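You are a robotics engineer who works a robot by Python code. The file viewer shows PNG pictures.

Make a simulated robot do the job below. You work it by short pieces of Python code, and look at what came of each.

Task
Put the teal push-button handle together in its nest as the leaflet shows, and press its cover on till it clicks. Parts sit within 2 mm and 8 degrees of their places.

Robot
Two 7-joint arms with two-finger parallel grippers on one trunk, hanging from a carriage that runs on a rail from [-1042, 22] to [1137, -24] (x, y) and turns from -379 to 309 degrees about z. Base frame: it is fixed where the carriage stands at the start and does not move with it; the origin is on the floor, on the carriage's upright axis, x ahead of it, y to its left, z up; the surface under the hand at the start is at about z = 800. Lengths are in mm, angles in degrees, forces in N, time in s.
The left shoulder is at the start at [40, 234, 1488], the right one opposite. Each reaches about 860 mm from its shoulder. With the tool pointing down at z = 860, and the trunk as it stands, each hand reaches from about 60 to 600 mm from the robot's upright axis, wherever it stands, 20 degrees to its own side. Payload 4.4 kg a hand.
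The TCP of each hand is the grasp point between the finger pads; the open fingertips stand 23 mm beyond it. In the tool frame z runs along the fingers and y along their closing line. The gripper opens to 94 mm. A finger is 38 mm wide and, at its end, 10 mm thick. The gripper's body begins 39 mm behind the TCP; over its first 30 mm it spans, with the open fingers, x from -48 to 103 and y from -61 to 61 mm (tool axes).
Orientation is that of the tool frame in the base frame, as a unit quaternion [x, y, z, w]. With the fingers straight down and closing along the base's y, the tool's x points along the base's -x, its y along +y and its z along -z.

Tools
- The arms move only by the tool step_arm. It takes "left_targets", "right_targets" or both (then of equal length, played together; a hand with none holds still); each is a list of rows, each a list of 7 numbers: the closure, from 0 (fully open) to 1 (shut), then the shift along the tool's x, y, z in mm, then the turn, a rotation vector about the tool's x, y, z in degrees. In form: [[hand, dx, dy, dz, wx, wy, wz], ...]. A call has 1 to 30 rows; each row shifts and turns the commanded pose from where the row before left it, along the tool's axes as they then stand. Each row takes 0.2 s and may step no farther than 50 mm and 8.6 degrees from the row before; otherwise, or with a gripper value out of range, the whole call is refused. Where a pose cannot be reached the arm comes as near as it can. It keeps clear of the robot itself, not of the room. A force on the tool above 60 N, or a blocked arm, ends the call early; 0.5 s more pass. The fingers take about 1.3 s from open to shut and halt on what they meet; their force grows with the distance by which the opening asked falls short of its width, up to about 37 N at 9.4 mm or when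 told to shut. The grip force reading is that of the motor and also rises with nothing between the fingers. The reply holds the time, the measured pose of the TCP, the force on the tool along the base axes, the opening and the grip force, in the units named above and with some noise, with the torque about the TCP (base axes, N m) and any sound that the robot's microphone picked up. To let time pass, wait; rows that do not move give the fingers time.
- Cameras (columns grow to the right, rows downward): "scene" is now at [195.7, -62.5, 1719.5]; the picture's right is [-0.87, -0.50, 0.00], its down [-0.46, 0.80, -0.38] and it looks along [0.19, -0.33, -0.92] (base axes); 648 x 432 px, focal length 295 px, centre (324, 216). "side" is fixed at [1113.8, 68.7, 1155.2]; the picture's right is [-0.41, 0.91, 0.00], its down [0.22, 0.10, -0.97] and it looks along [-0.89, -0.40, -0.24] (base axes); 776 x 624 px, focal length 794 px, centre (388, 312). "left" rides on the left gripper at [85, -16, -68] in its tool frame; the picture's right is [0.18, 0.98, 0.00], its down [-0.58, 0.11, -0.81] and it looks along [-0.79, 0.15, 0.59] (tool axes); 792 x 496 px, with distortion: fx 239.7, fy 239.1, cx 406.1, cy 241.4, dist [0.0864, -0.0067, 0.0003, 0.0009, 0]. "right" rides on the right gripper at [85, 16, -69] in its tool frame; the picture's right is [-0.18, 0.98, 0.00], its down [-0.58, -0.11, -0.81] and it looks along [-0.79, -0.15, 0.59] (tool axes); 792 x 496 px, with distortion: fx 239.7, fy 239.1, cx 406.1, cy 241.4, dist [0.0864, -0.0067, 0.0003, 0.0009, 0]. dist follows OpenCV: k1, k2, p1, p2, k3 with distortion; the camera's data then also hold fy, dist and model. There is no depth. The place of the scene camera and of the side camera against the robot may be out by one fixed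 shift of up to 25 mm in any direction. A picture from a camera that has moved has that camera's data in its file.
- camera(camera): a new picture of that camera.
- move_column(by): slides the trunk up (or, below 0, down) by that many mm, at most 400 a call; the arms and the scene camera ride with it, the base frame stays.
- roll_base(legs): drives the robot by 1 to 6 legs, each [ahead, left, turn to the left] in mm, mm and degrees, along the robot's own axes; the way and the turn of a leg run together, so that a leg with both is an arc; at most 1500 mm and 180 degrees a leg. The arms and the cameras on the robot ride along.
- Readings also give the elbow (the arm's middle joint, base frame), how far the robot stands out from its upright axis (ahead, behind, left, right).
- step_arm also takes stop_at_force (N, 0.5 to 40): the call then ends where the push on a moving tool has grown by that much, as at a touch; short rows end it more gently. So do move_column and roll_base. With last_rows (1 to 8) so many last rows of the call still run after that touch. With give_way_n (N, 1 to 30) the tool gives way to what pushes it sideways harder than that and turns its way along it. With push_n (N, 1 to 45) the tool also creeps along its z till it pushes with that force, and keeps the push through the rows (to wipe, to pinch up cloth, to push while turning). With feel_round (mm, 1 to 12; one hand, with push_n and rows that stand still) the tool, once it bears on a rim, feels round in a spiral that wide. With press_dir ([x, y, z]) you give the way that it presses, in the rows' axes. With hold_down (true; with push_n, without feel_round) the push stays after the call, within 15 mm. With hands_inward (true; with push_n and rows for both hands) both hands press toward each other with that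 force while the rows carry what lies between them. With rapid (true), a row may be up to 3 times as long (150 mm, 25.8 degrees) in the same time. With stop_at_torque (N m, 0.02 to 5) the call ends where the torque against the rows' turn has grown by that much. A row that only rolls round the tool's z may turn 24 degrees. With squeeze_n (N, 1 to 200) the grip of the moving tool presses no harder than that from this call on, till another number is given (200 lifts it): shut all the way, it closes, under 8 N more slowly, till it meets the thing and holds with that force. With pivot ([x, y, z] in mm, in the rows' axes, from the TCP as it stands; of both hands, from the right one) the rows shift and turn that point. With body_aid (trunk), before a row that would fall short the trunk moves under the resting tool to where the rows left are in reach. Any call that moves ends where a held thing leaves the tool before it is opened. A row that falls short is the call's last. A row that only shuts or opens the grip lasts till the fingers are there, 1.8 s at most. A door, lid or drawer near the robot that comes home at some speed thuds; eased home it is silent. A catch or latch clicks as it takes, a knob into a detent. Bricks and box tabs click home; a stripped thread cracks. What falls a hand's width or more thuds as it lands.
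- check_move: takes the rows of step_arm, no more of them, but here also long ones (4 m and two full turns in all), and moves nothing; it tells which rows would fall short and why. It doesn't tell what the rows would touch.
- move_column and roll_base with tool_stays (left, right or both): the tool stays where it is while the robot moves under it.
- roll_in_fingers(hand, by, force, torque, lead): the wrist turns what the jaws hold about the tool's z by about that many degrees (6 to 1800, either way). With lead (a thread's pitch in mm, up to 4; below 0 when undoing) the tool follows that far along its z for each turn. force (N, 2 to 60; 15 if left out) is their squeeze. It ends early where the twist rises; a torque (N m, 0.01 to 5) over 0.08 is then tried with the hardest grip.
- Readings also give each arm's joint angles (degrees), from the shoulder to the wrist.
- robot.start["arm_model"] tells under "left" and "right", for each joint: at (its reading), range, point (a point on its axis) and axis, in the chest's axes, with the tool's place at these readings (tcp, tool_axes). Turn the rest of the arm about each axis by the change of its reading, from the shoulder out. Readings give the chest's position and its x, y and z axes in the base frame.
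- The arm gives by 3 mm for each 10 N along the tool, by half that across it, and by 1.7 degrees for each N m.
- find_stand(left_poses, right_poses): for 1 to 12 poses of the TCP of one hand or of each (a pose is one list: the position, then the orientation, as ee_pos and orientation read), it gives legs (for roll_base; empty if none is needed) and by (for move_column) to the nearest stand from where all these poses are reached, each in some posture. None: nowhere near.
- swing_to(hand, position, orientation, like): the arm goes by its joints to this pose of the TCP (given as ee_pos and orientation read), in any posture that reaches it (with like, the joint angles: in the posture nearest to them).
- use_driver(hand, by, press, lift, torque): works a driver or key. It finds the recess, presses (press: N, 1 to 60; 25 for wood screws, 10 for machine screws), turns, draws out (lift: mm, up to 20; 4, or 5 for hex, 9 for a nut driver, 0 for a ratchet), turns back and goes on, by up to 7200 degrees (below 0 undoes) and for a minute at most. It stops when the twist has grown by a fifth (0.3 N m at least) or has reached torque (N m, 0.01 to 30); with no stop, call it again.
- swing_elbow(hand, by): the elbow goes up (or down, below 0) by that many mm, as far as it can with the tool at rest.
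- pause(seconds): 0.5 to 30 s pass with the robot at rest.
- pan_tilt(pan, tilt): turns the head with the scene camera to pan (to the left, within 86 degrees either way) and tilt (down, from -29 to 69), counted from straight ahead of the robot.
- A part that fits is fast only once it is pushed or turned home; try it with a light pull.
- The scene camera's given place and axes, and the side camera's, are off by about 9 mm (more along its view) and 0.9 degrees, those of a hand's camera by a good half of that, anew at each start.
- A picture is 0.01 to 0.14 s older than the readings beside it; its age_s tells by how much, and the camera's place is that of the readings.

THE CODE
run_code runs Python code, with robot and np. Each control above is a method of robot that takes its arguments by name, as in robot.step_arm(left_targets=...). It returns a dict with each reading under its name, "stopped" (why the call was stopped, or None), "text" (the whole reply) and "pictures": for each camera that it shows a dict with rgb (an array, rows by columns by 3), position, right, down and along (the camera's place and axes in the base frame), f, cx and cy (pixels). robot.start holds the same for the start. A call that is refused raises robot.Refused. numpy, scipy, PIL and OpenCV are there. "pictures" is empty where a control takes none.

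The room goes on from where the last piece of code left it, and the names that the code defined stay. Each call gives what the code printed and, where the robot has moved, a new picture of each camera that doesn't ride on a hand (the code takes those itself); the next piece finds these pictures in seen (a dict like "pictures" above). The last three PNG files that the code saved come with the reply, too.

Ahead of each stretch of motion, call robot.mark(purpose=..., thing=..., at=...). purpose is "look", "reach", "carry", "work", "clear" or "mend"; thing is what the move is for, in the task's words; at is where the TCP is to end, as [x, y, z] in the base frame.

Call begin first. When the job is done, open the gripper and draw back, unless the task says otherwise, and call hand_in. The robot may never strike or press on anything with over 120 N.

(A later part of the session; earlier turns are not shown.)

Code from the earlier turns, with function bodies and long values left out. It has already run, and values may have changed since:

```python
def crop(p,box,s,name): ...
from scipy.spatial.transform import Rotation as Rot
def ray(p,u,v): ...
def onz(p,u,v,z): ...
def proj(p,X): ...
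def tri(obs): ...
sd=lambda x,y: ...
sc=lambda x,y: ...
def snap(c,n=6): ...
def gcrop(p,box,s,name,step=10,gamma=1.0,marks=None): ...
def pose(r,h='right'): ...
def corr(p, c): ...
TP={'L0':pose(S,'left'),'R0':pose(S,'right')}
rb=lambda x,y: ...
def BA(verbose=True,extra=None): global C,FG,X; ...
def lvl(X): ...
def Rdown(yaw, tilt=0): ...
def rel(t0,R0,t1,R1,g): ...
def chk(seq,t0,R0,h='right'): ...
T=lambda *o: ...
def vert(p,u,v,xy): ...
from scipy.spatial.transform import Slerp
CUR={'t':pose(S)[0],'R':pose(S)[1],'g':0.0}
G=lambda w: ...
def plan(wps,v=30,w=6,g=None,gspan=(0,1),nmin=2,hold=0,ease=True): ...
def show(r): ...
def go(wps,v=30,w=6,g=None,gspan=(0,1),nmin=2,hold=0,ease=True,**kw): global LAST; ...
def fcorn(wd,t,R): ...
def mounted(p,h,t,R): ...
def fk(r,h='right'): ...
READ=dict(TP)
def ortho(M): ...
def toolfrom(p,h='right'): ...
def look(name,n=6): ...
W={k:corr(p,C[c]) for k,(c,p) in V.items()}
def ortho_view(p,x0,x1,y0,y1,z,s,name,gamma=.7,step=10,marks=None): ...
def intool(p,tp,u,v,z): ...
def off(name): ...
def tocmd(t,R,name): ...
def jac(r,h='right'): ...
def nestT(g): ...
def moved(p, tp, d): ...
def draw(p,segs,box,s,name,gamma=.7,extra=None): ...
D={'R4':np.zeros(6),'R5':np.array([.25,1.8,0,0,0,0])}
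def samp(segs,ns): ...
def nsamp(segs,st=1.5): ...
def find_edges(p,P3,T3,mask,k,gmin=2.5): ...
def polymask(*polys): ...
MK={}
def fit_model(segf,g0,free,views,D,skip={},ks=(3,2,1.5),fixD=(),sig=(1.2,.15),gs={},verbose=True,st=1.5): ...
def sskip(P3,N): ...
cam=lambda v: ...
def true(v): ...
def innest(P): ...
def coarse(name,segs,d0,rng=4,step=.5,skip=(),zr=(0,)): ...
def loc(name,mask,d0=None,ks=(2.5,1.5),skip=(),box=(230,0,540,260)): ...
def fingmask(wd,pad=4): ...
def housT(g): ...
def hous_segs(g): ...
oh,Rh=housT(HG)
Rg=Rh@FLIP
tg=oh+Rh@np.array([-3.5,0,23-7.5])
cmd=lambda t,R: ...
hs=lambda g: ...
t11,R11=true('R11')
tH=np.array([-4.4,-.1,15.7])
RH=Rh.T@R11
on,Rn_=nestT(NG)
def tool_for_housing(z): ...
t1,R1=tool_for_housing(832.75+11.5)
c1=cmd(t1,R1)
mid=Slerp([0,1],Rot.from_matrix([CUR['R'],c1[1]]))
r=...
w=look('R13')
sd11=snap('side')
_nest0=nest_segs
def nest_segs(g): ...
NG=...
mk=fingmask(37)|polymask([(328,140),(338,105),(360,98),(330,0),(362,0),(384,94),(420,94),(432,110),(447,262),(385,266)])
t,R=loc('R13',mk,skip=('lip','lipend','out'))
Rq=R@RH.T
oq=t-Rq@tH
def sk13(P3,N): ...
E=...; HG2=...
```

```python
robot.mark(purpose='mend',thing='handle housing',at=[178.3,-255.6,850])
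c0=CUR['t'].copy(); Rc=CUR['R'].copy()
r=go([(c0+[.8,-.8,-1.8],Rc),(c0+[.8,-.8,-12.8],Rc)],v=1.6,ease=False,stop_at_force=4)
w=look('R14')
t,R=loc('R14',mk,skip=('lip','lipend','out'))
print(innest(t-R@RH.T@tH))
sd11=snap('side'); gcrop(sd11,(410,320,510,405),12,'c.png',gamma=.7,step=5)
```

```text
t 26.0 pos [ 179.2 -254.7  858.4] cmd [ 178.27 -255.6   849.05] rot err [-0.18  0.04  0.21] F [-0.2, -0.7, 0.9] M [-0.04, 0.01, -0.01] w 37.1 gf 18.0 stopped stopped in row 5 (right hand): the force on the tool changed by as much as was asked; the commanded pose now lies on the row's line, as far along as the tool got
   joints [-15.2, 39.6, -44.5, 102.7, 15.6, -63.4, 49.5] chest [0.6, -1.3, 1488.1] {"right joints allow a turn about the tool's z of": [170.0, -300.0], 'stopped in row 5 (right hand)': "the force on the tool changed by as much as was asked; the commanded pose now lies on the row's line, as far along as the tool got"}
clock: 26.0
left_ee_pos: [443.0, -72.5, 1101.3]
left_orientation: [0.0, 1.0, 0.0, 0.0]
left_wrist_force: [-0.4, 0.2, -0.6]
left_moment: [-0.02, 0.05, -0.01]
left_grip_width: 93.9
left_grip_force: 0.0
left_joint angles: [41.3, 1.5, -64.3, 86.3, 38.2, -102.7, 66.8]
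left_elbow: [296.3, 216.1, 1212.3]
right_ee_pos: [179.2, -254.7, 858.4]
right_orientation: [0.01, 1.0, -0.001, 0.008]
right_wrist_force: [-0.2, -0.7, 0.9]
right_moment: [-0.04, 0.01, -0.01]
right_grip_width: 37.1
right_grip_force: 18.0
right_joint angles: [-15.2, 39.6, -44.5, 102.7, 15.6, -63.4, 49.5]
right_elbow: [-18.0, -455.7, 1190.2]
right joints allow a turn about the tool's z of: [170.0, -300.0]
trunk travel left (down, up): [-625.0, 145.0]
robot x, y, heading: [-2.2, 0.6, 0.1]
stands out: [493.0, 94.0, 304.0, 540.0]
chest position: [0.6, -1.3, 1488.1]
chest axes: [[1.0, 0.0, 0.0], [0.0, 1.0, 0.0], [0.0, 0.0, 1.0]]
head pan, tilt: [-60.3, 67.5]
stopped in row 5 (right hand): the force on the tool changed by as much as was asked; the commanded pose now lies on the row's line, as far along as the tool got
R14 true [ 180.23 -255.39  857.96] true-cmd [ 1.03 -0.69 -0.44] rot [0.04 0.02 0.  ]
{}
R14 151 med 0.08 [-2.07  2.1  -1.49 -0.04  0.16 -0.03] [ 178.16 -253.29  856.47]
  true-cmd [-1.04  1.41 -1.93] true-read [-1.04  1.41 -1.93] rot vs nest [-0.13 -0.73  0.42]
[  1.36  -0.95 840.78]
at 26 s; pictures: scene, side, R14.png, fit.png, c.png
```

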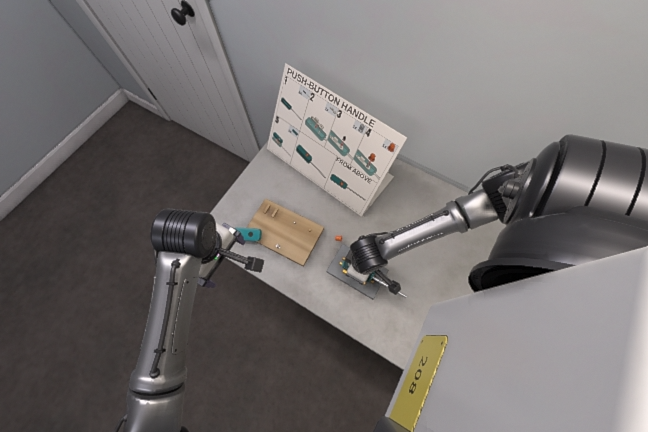

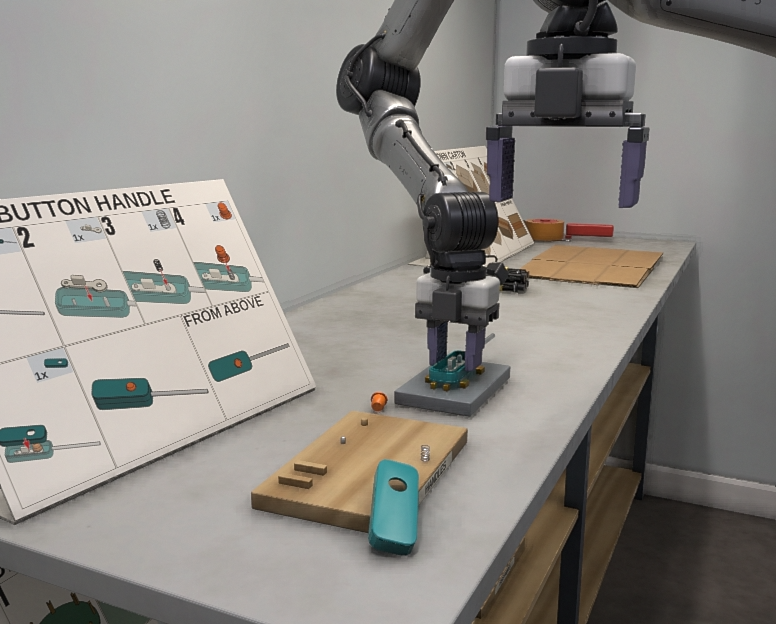

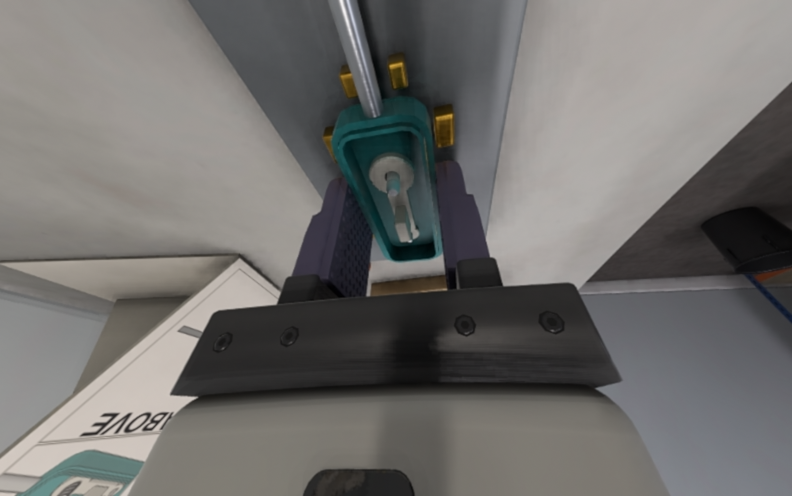

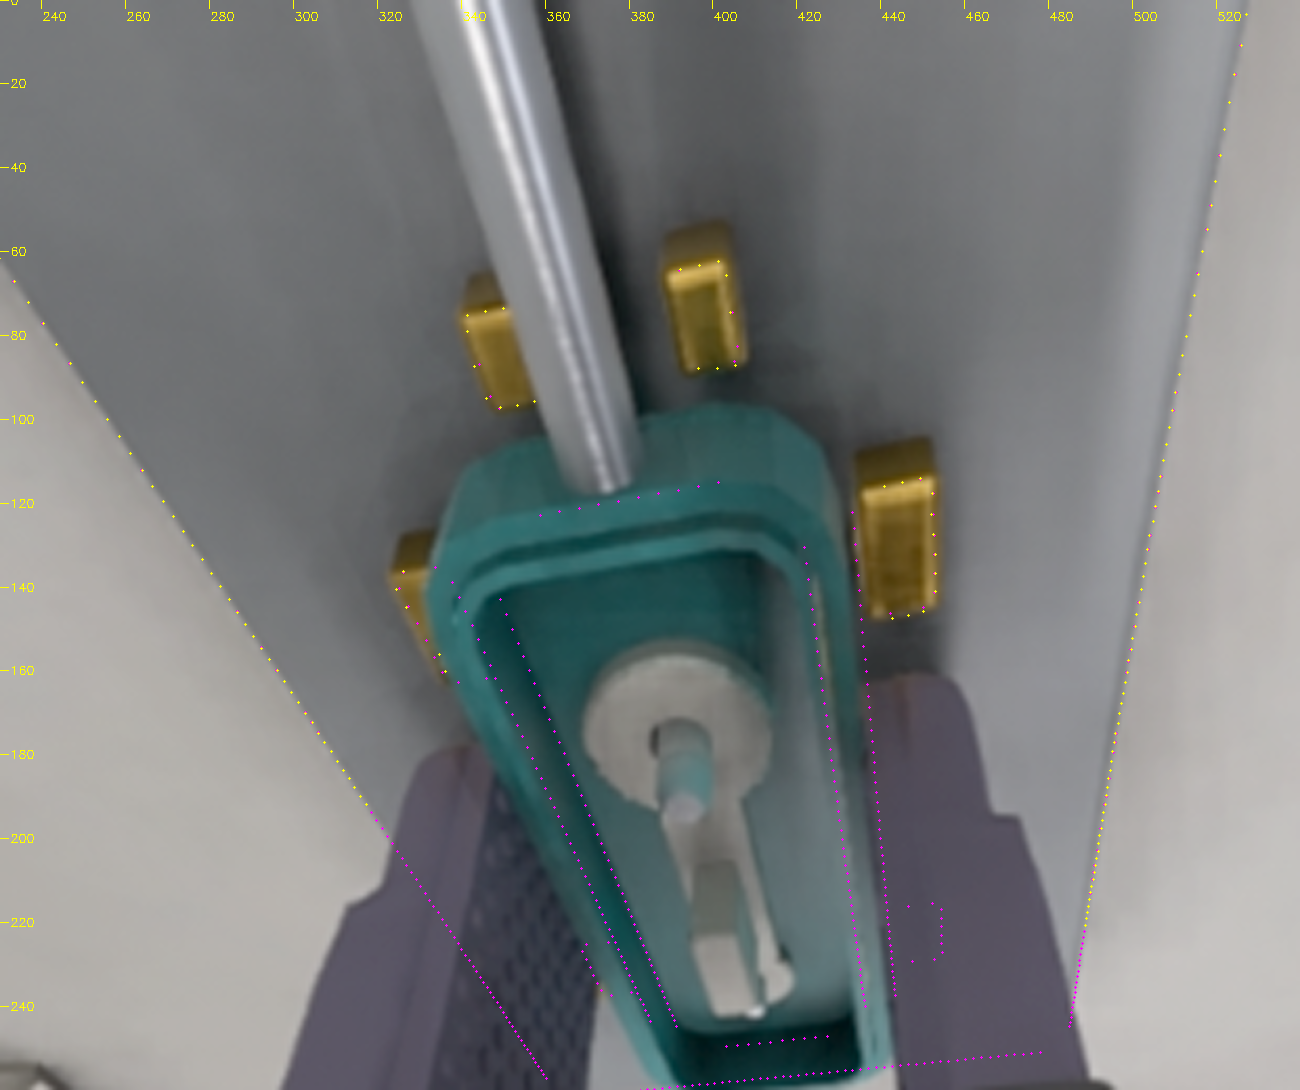

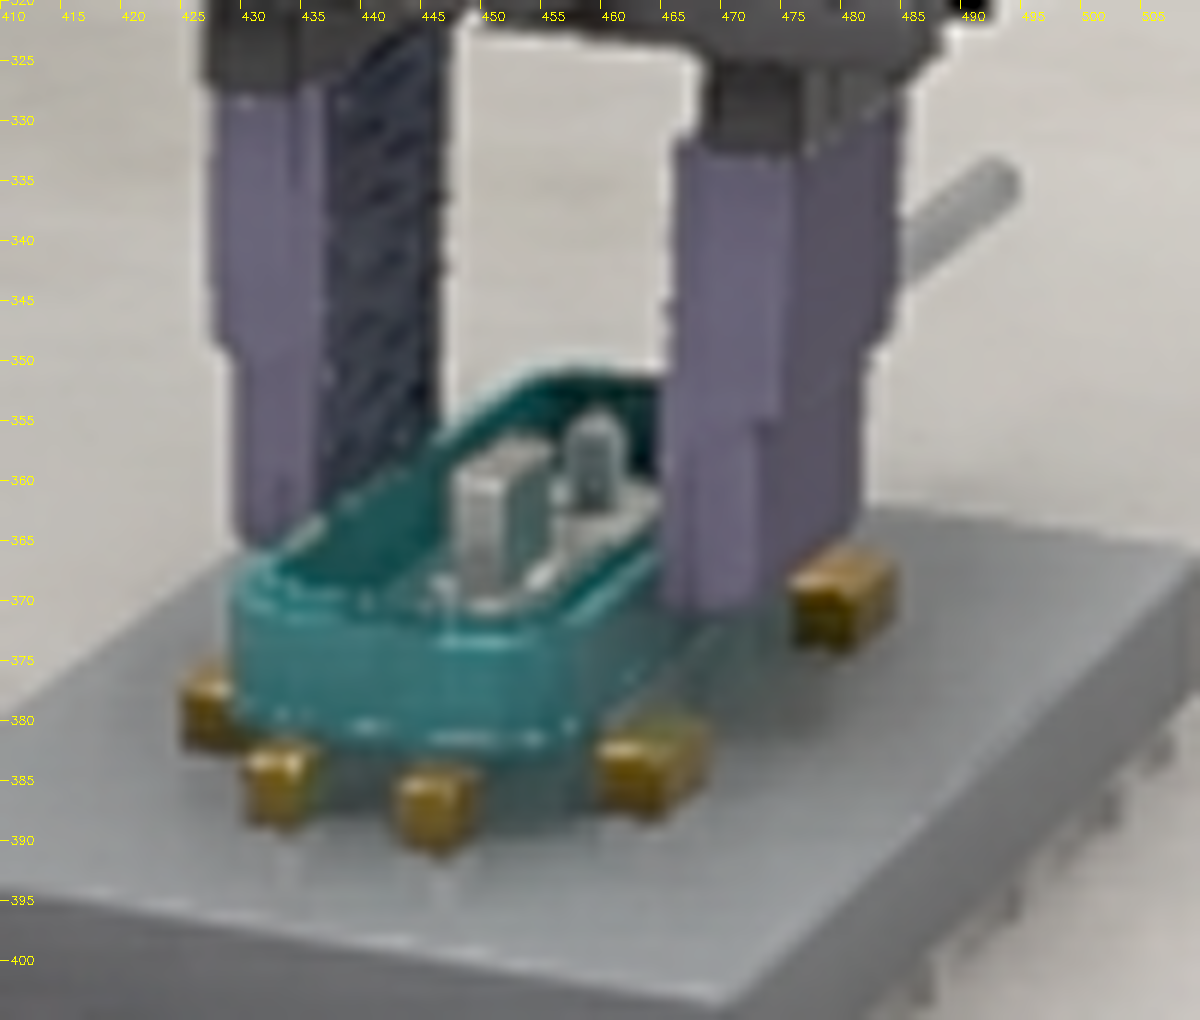

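```python
CUR['t']=np.array([178.4,-255.7,858.4]); CUR['R']=Rc
r=go([(CUR['t']+[-1.1,.9,.5],Rc)],nmin=2)
w=look('R15')
t,R=loc('R15',mk,skip=('lip','lipend','out'))
print(innest(t-R@RH.T@tH)+[-.2,.1,.15])
```

```text
t 26.6 pos [ 176.8 -254.4  859.4] cmd [ 177.3 -254.8  858.9] rot err [-0.18  0.04  0.32] F [-0.5, -0.5, -0.3] M [0.01, 0.01, 0.0] w 37.1 gf 17.6 stopped None
   joints [-15.4, 39.6, -44.5, 103.0, 15.4, -63.5, 49.7] chest [0.6, -1.3, 1488.1] {"right joints allow a turn about the tool's z of": [170.0, -300.0]}
R15 true [ 176.97 -253.52  857.89] true-cmd [-0.33  1.28 -1.01] rot [-0.12  0.03  0.24]
{}
R15 145 med 0.07 [-0.66  0.84 -0.52 -0.04  0.17 -0.05] [ 176.31 -252.68  857.37]
  true-cmd [-0.99  2.12 -1.53] true-read [-0.49  1.72 -2.03] rot vs nest [-0.1  -0.76  0.43]
[ -0.7   -0.28 841.83]
at 27 s; pictures: scene, side, R15.png, fit.png
```

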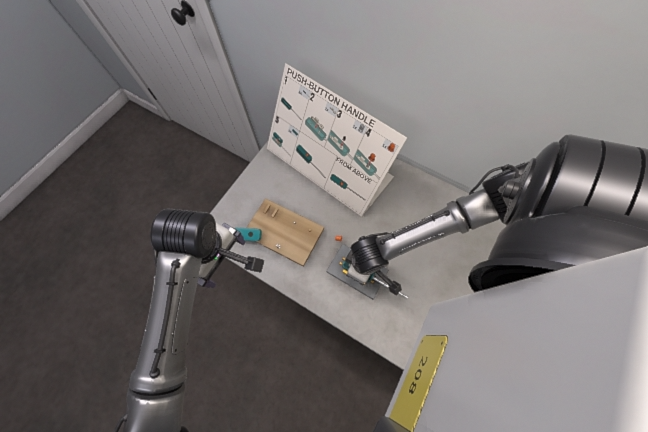

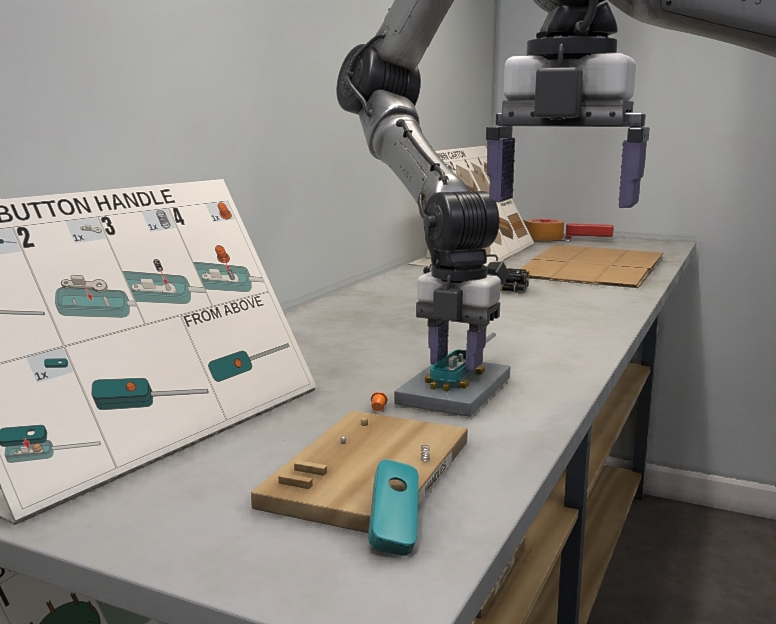

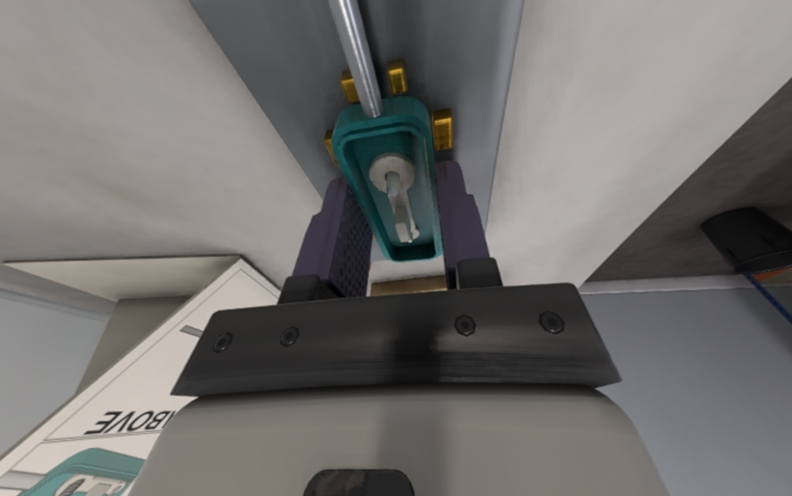

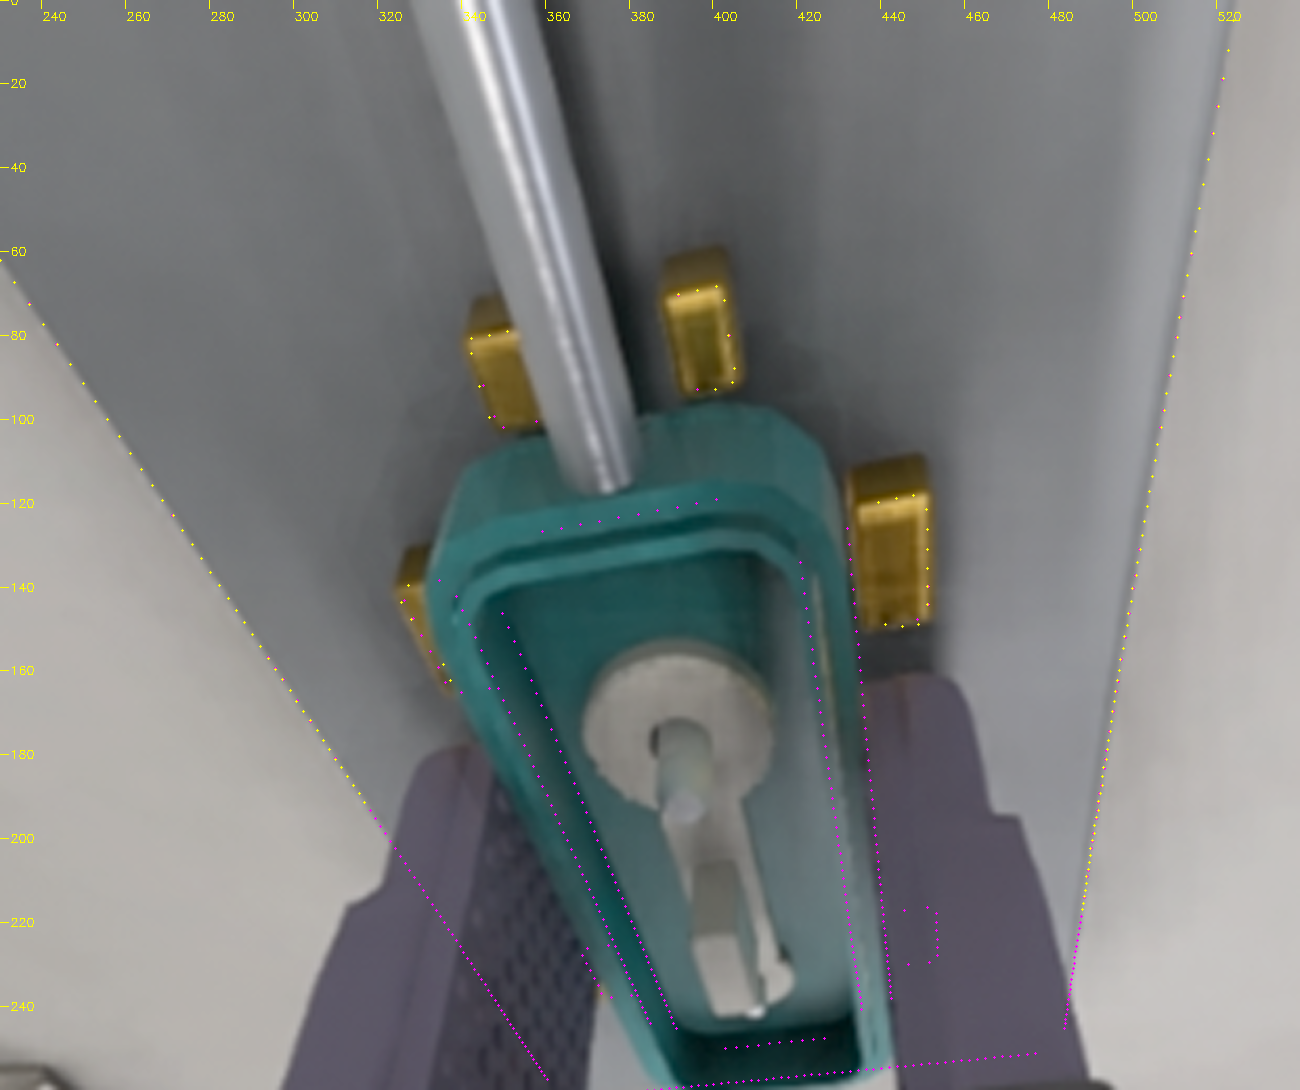

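```python
c0=CUR['t'].copy()
r=go([(c0+[.1,.4,-1.0],Rc),(c0+[.1,.4,-10.2],Rc)],v=1.3,ease=False,stop_at_force=5)
w=look('R16')
t,R=loc('R16',mk,skip=('lip','lipend','out'))
print(innest(t-R@RH.T@tH)+[-.2,.1,.15])
sd11=snap('side'); gcrop(sd11,(410,320,510,405),12,'c.png',gamma=.7,step=5)
```

```text
t 27.8 pos [ 176.6 -251.8  858.9] cmd [ 177.4 -254.4  848.7] rot err [-0.06  0.15  0.21] F [0.7, -0.5, -0.4] M [-0.03, 0.02, 0.01] w 37.1 gf 18.2 stopped stopped in row 3 (right hand): the force on the tool changed by as much as was asked; the commanded pose now lies on the row's line, as far along as the tool got
   joints [-15.4, 39.4, -44.6, 102.9, 15.3, -63.5, 49.7] chest [0.6, -1.3, 1488.1] {"right joints allow a turn about the tool's z of": [170.0, -300.0], 'stopped in row 3 (right hand)': "the force on the tool changed by as much as was asked; the commanded pose now lies on the row's line, as far along as the tool got"}
clock: 27.8
left_ee_pos: [443.0, -72.5, 1101.3]
left_orientation: [0.0, 1.0, 0.0, 0.0]
left_wrist_force: [-0.2, 0.7, 0.5]
left_moment: [-0.03, -0.01, 0.01]
left_grip_width: 93.9
left_grip_force: 0.0
left_joint angles: [41.3, 1.5, -64.3, 86.3, 38.2, -102.7, 66.8]
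left_elbow: [296.3, 216.1, 1212.3]
right_ee_pos: [176.6, -251.8, 858.9]
right_orientation: [0.01, 1.0, 0.0, 0.007]
right_wrist_force: [0.7, -0.5, -0.4]
right_moment: [-0.03, 0.02, 0.01]
right_grip_width: 37.1
right_grip_force: 18.2
right_joint angles: [-15.4, 39.4, -44.6, 102.9, 15.3, -63.5, 49.7]
right_elbow: [-16.8, -456.5, 1191.1]
right joints allow a turn about the tool's z of: [170.0, -300.0]
trunk travel left (down, up): [-625.0, 145.0]
robot x, y, heading: [-2.2, 0.6, 0.1]
stands out: [493.0, 94.0, 304.0, 539.0]
chest position: [0.6, -1.3, 1488.1]
chest axes: [[1.0, 0.0, 0.0], [0.0, 1.0, 0.0], [0.0, 0.0, 1.0]]
head pan, tilt: [-60.3, 67.5]
stopped in row 3 (right hand): the force on the tool changed by as much as was asked; the commanded pose now lies on the row's line, as far along as the tool got
R16 true [ 176.97 -251.95  857.39] true-cmd [ 0.37 -0.15 -1.51] rot [-0.06 -0.06 -0.05]
{}
R16 142 med 0.07 [-1.11  0.7  -1.03 -0.05  0.16  0.02] [ 175.86 -251.25  856.37]
  true-cmd [-0.74  0.55 -2.53] true-read [-0.74  0.55 -2.53] rot vs nest [-0.12 -0.69  0.41]
[ -1.21   1.13 840.82]
at 28 s; pictures: scene, side, R16.png, fit.png, c.png
```

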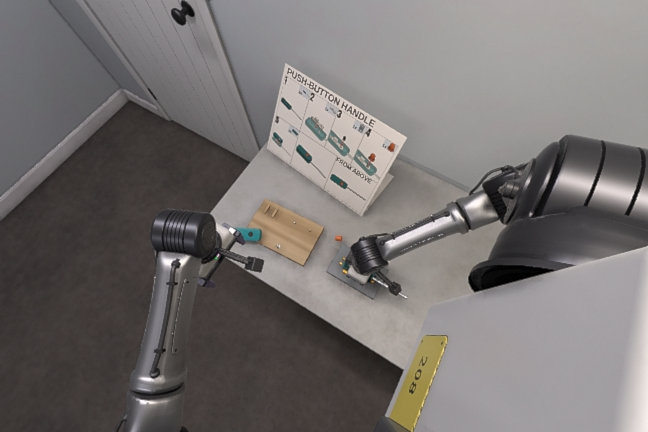

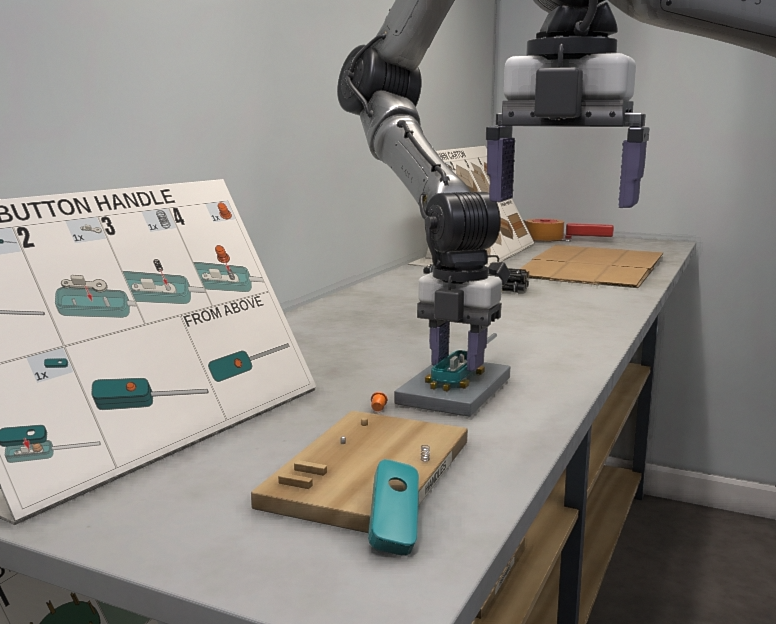

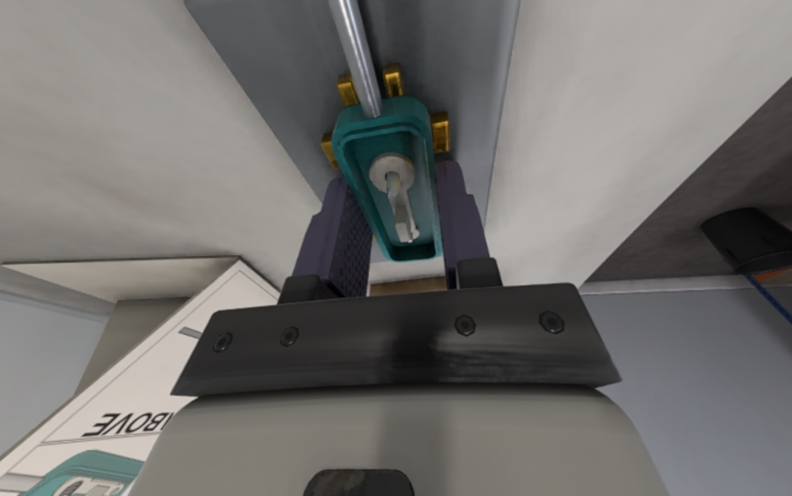

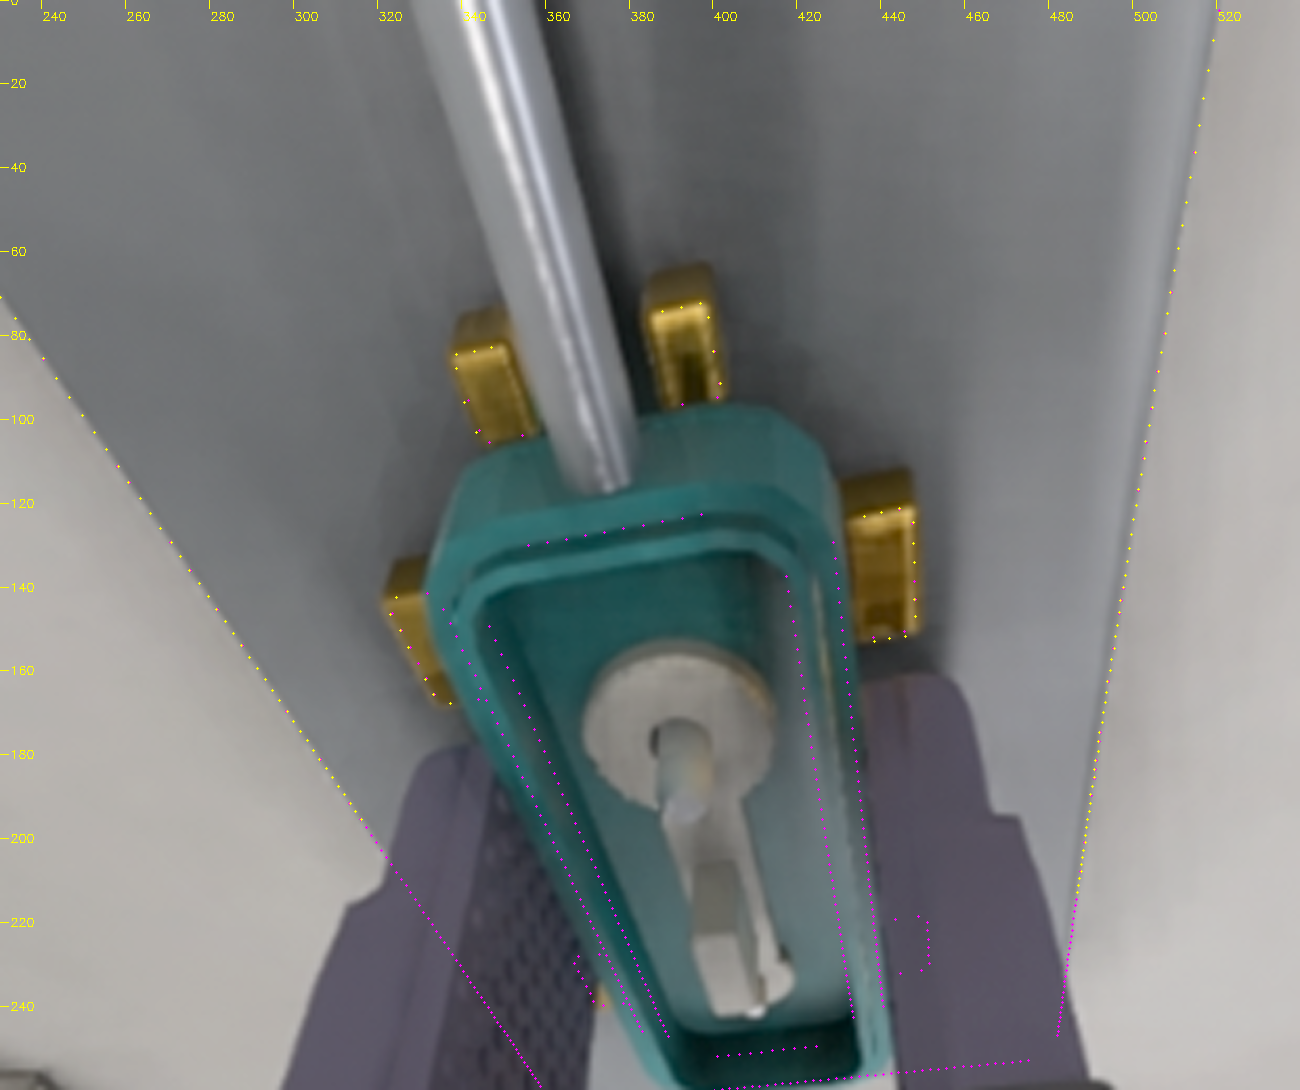

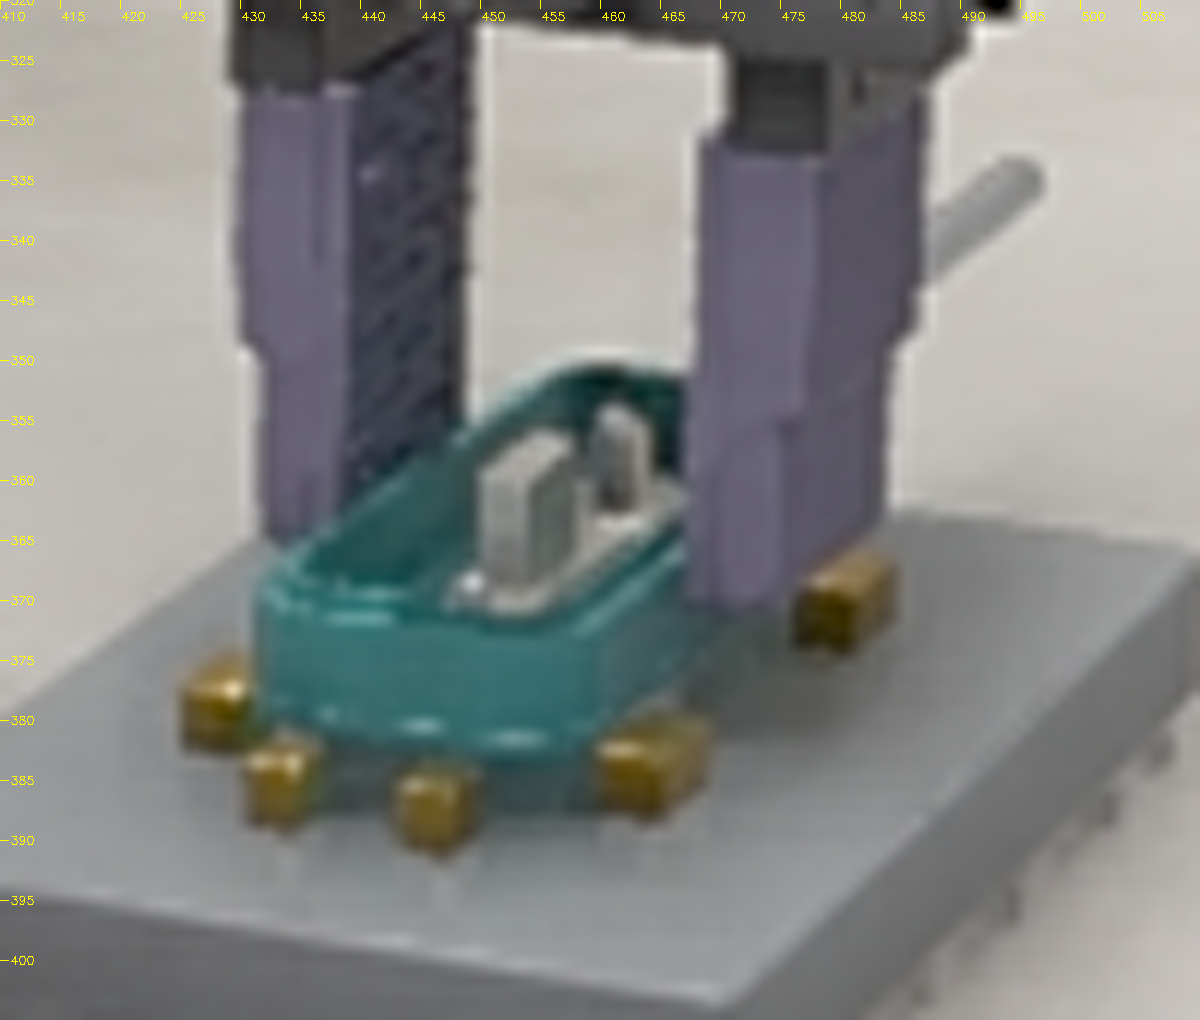

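```python
CUR['t']=np.array([177.4,-254.4,858.2]); CUR['R']=Rc
r=go([(CUR['t']+[.9,-.8,.2],Rc)],nmin=1,squeeze_n=30)
w=look('R17')
t,R=loc('R17',mk,skip=('lip','lipend','out'))
print(innest(t-R@RH.T@tH)+[-.2,.1,.15])
```

```text
t 28.5 pos [ 177.9 -253.4  858.4] cmd [ 178.3 -255.2  858.4] rot err [-0.18  0.16  0.21] F [0.0, -0.6, 0.2] M [0.01, -0.02, 0.03] w 36.6 gf 28.7 stopped None
   joints [-15.3, 39.4, -44.5, 102.7, 15.5, -63.5, 49.5] chest [0.6, -1.3, 1488.1] {"right joints allow a turn about the tool's z of": [170.0, -300.0]}
R17 true [ 179.02 -252.48  856.94] true-cmd [ 0.72  2.72 -1.46] rot [-0.14  0.07  0.22]
{}
R17 151 med 0.07 [-1.82  0.63 -0.69 -0.06  0.18 -0.04] [ 177.2  -251.85  856.25]
  true-cmd [-1.1   3.35 -2.15] true-read [-0.7   1.55 -2.15] rot vs nest [-0.14 -0.7   0.42]
[  0.15   0.56 840.71]
at 29 s; pictures: scene, side, R17.png, fit.png
```

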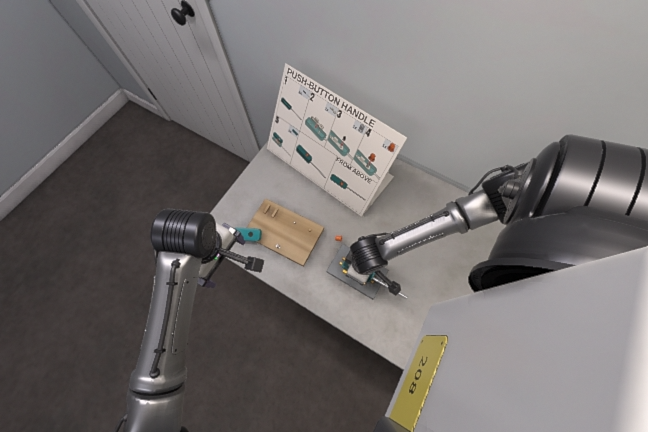

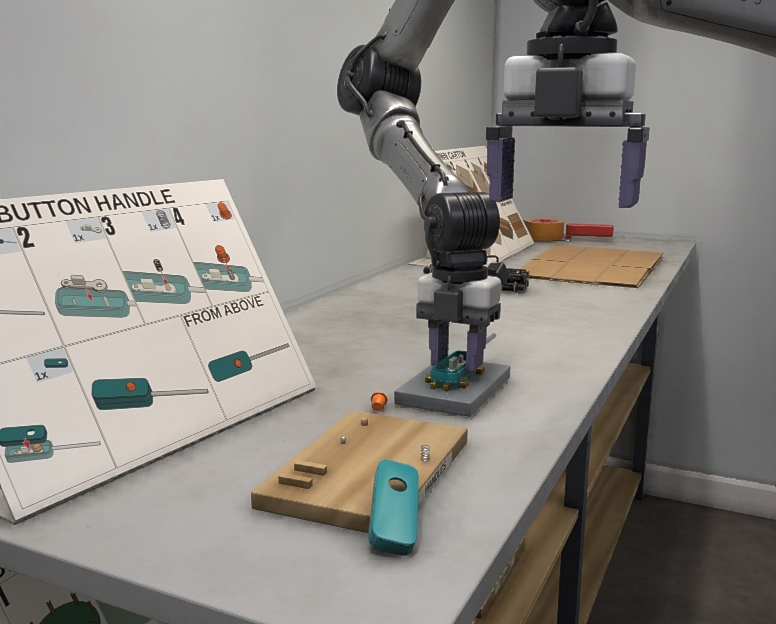

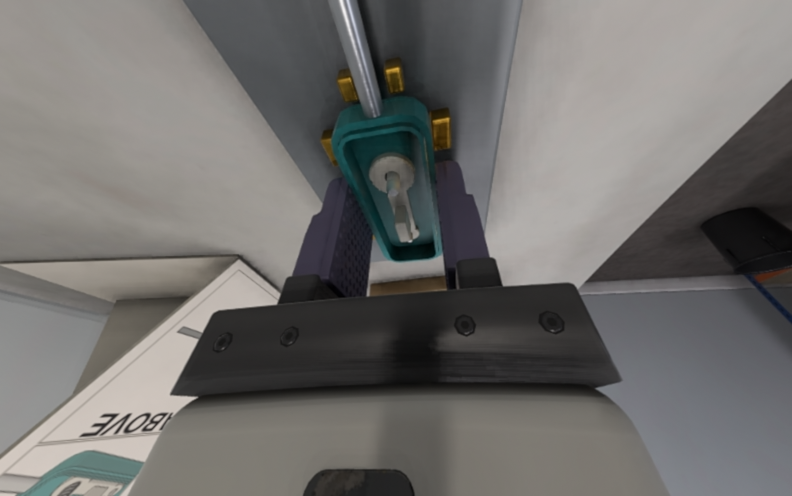

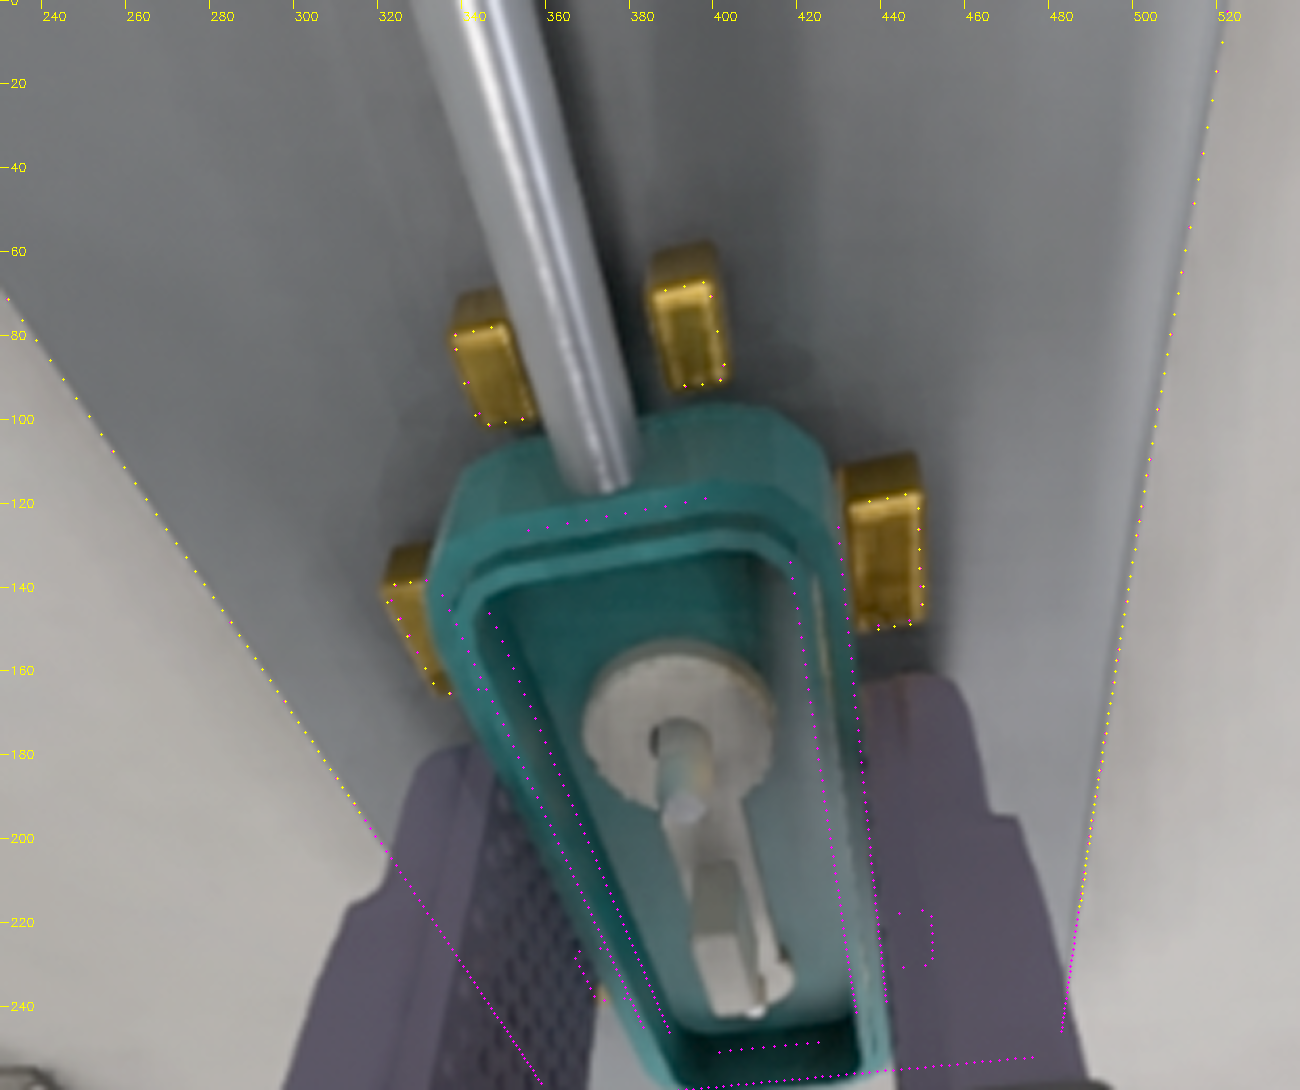

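```python
r=robot.step_arm(right_targets=[[1,0,0,0,0,0,0]]*4,push_n=6,feel_round=2); LAST=r; show(r)
w=look('R18')
t,R=loc('R18',mk,skip=('lip','lipend','out'),d0=np.r_[np.array([176.9,-252.3,READ['R18'][0][2]-2.2])-TP['R18'][0],0,.17,0],ks=(4,2.5,1.5))
print(innest(t-R@RH.T@tH)+[-.2,.1,.15])
sd11=snap('side'); gcrop(sd11,(410,320,510,405),12,'c.png',gamma=.7,step=5)
```

```text
t 46.8 pos [ 176.7 -253.1  849.8] cmd [ 178.3 -255.2  858.4] rot err [-0.87 -0.41 -0.6 ] F [0.3, -6.2, 0.4] M [-0.11, 0.07, 0.3] w 36.6 gf 28.8 stopped None
   joints [-15.8, 37.8, -43.6, 101.2, 13.8, -63.1, 49.5] chest [-0.6, -0.2, 1487.1] {'left_mean force': [0.04, 0.04, 0.05], 'right_mean force': [0.54, -2.64, 5.03], "right joints allow a turn about the tool's z of": [160.0, -300.0], 'the right tool went since the first touch': [-0.1, 0.0, 0.5]}
R18 true [ 178.23 -252.65  849.35] true-cmd [-0.07  2.55 -9.05] rot [-0.76 -0.4  -0.54]
{}
R18 155 med 0.07 [-1.07  0.77 -0.56 -0.05  0.27 -0.  ] [ 177.16 -251.87  848.8 ]
  true-cmd [-1.14  3.33 -9.6 ] true-read [ 0.46  1.23 -1.  ] rot vs nest [-0.77 -1.08 -0.3 ]
[  0.22   0.31 833.29]
at 47 s; pictures: scene, side, R18.png, fit.png, c.png
```

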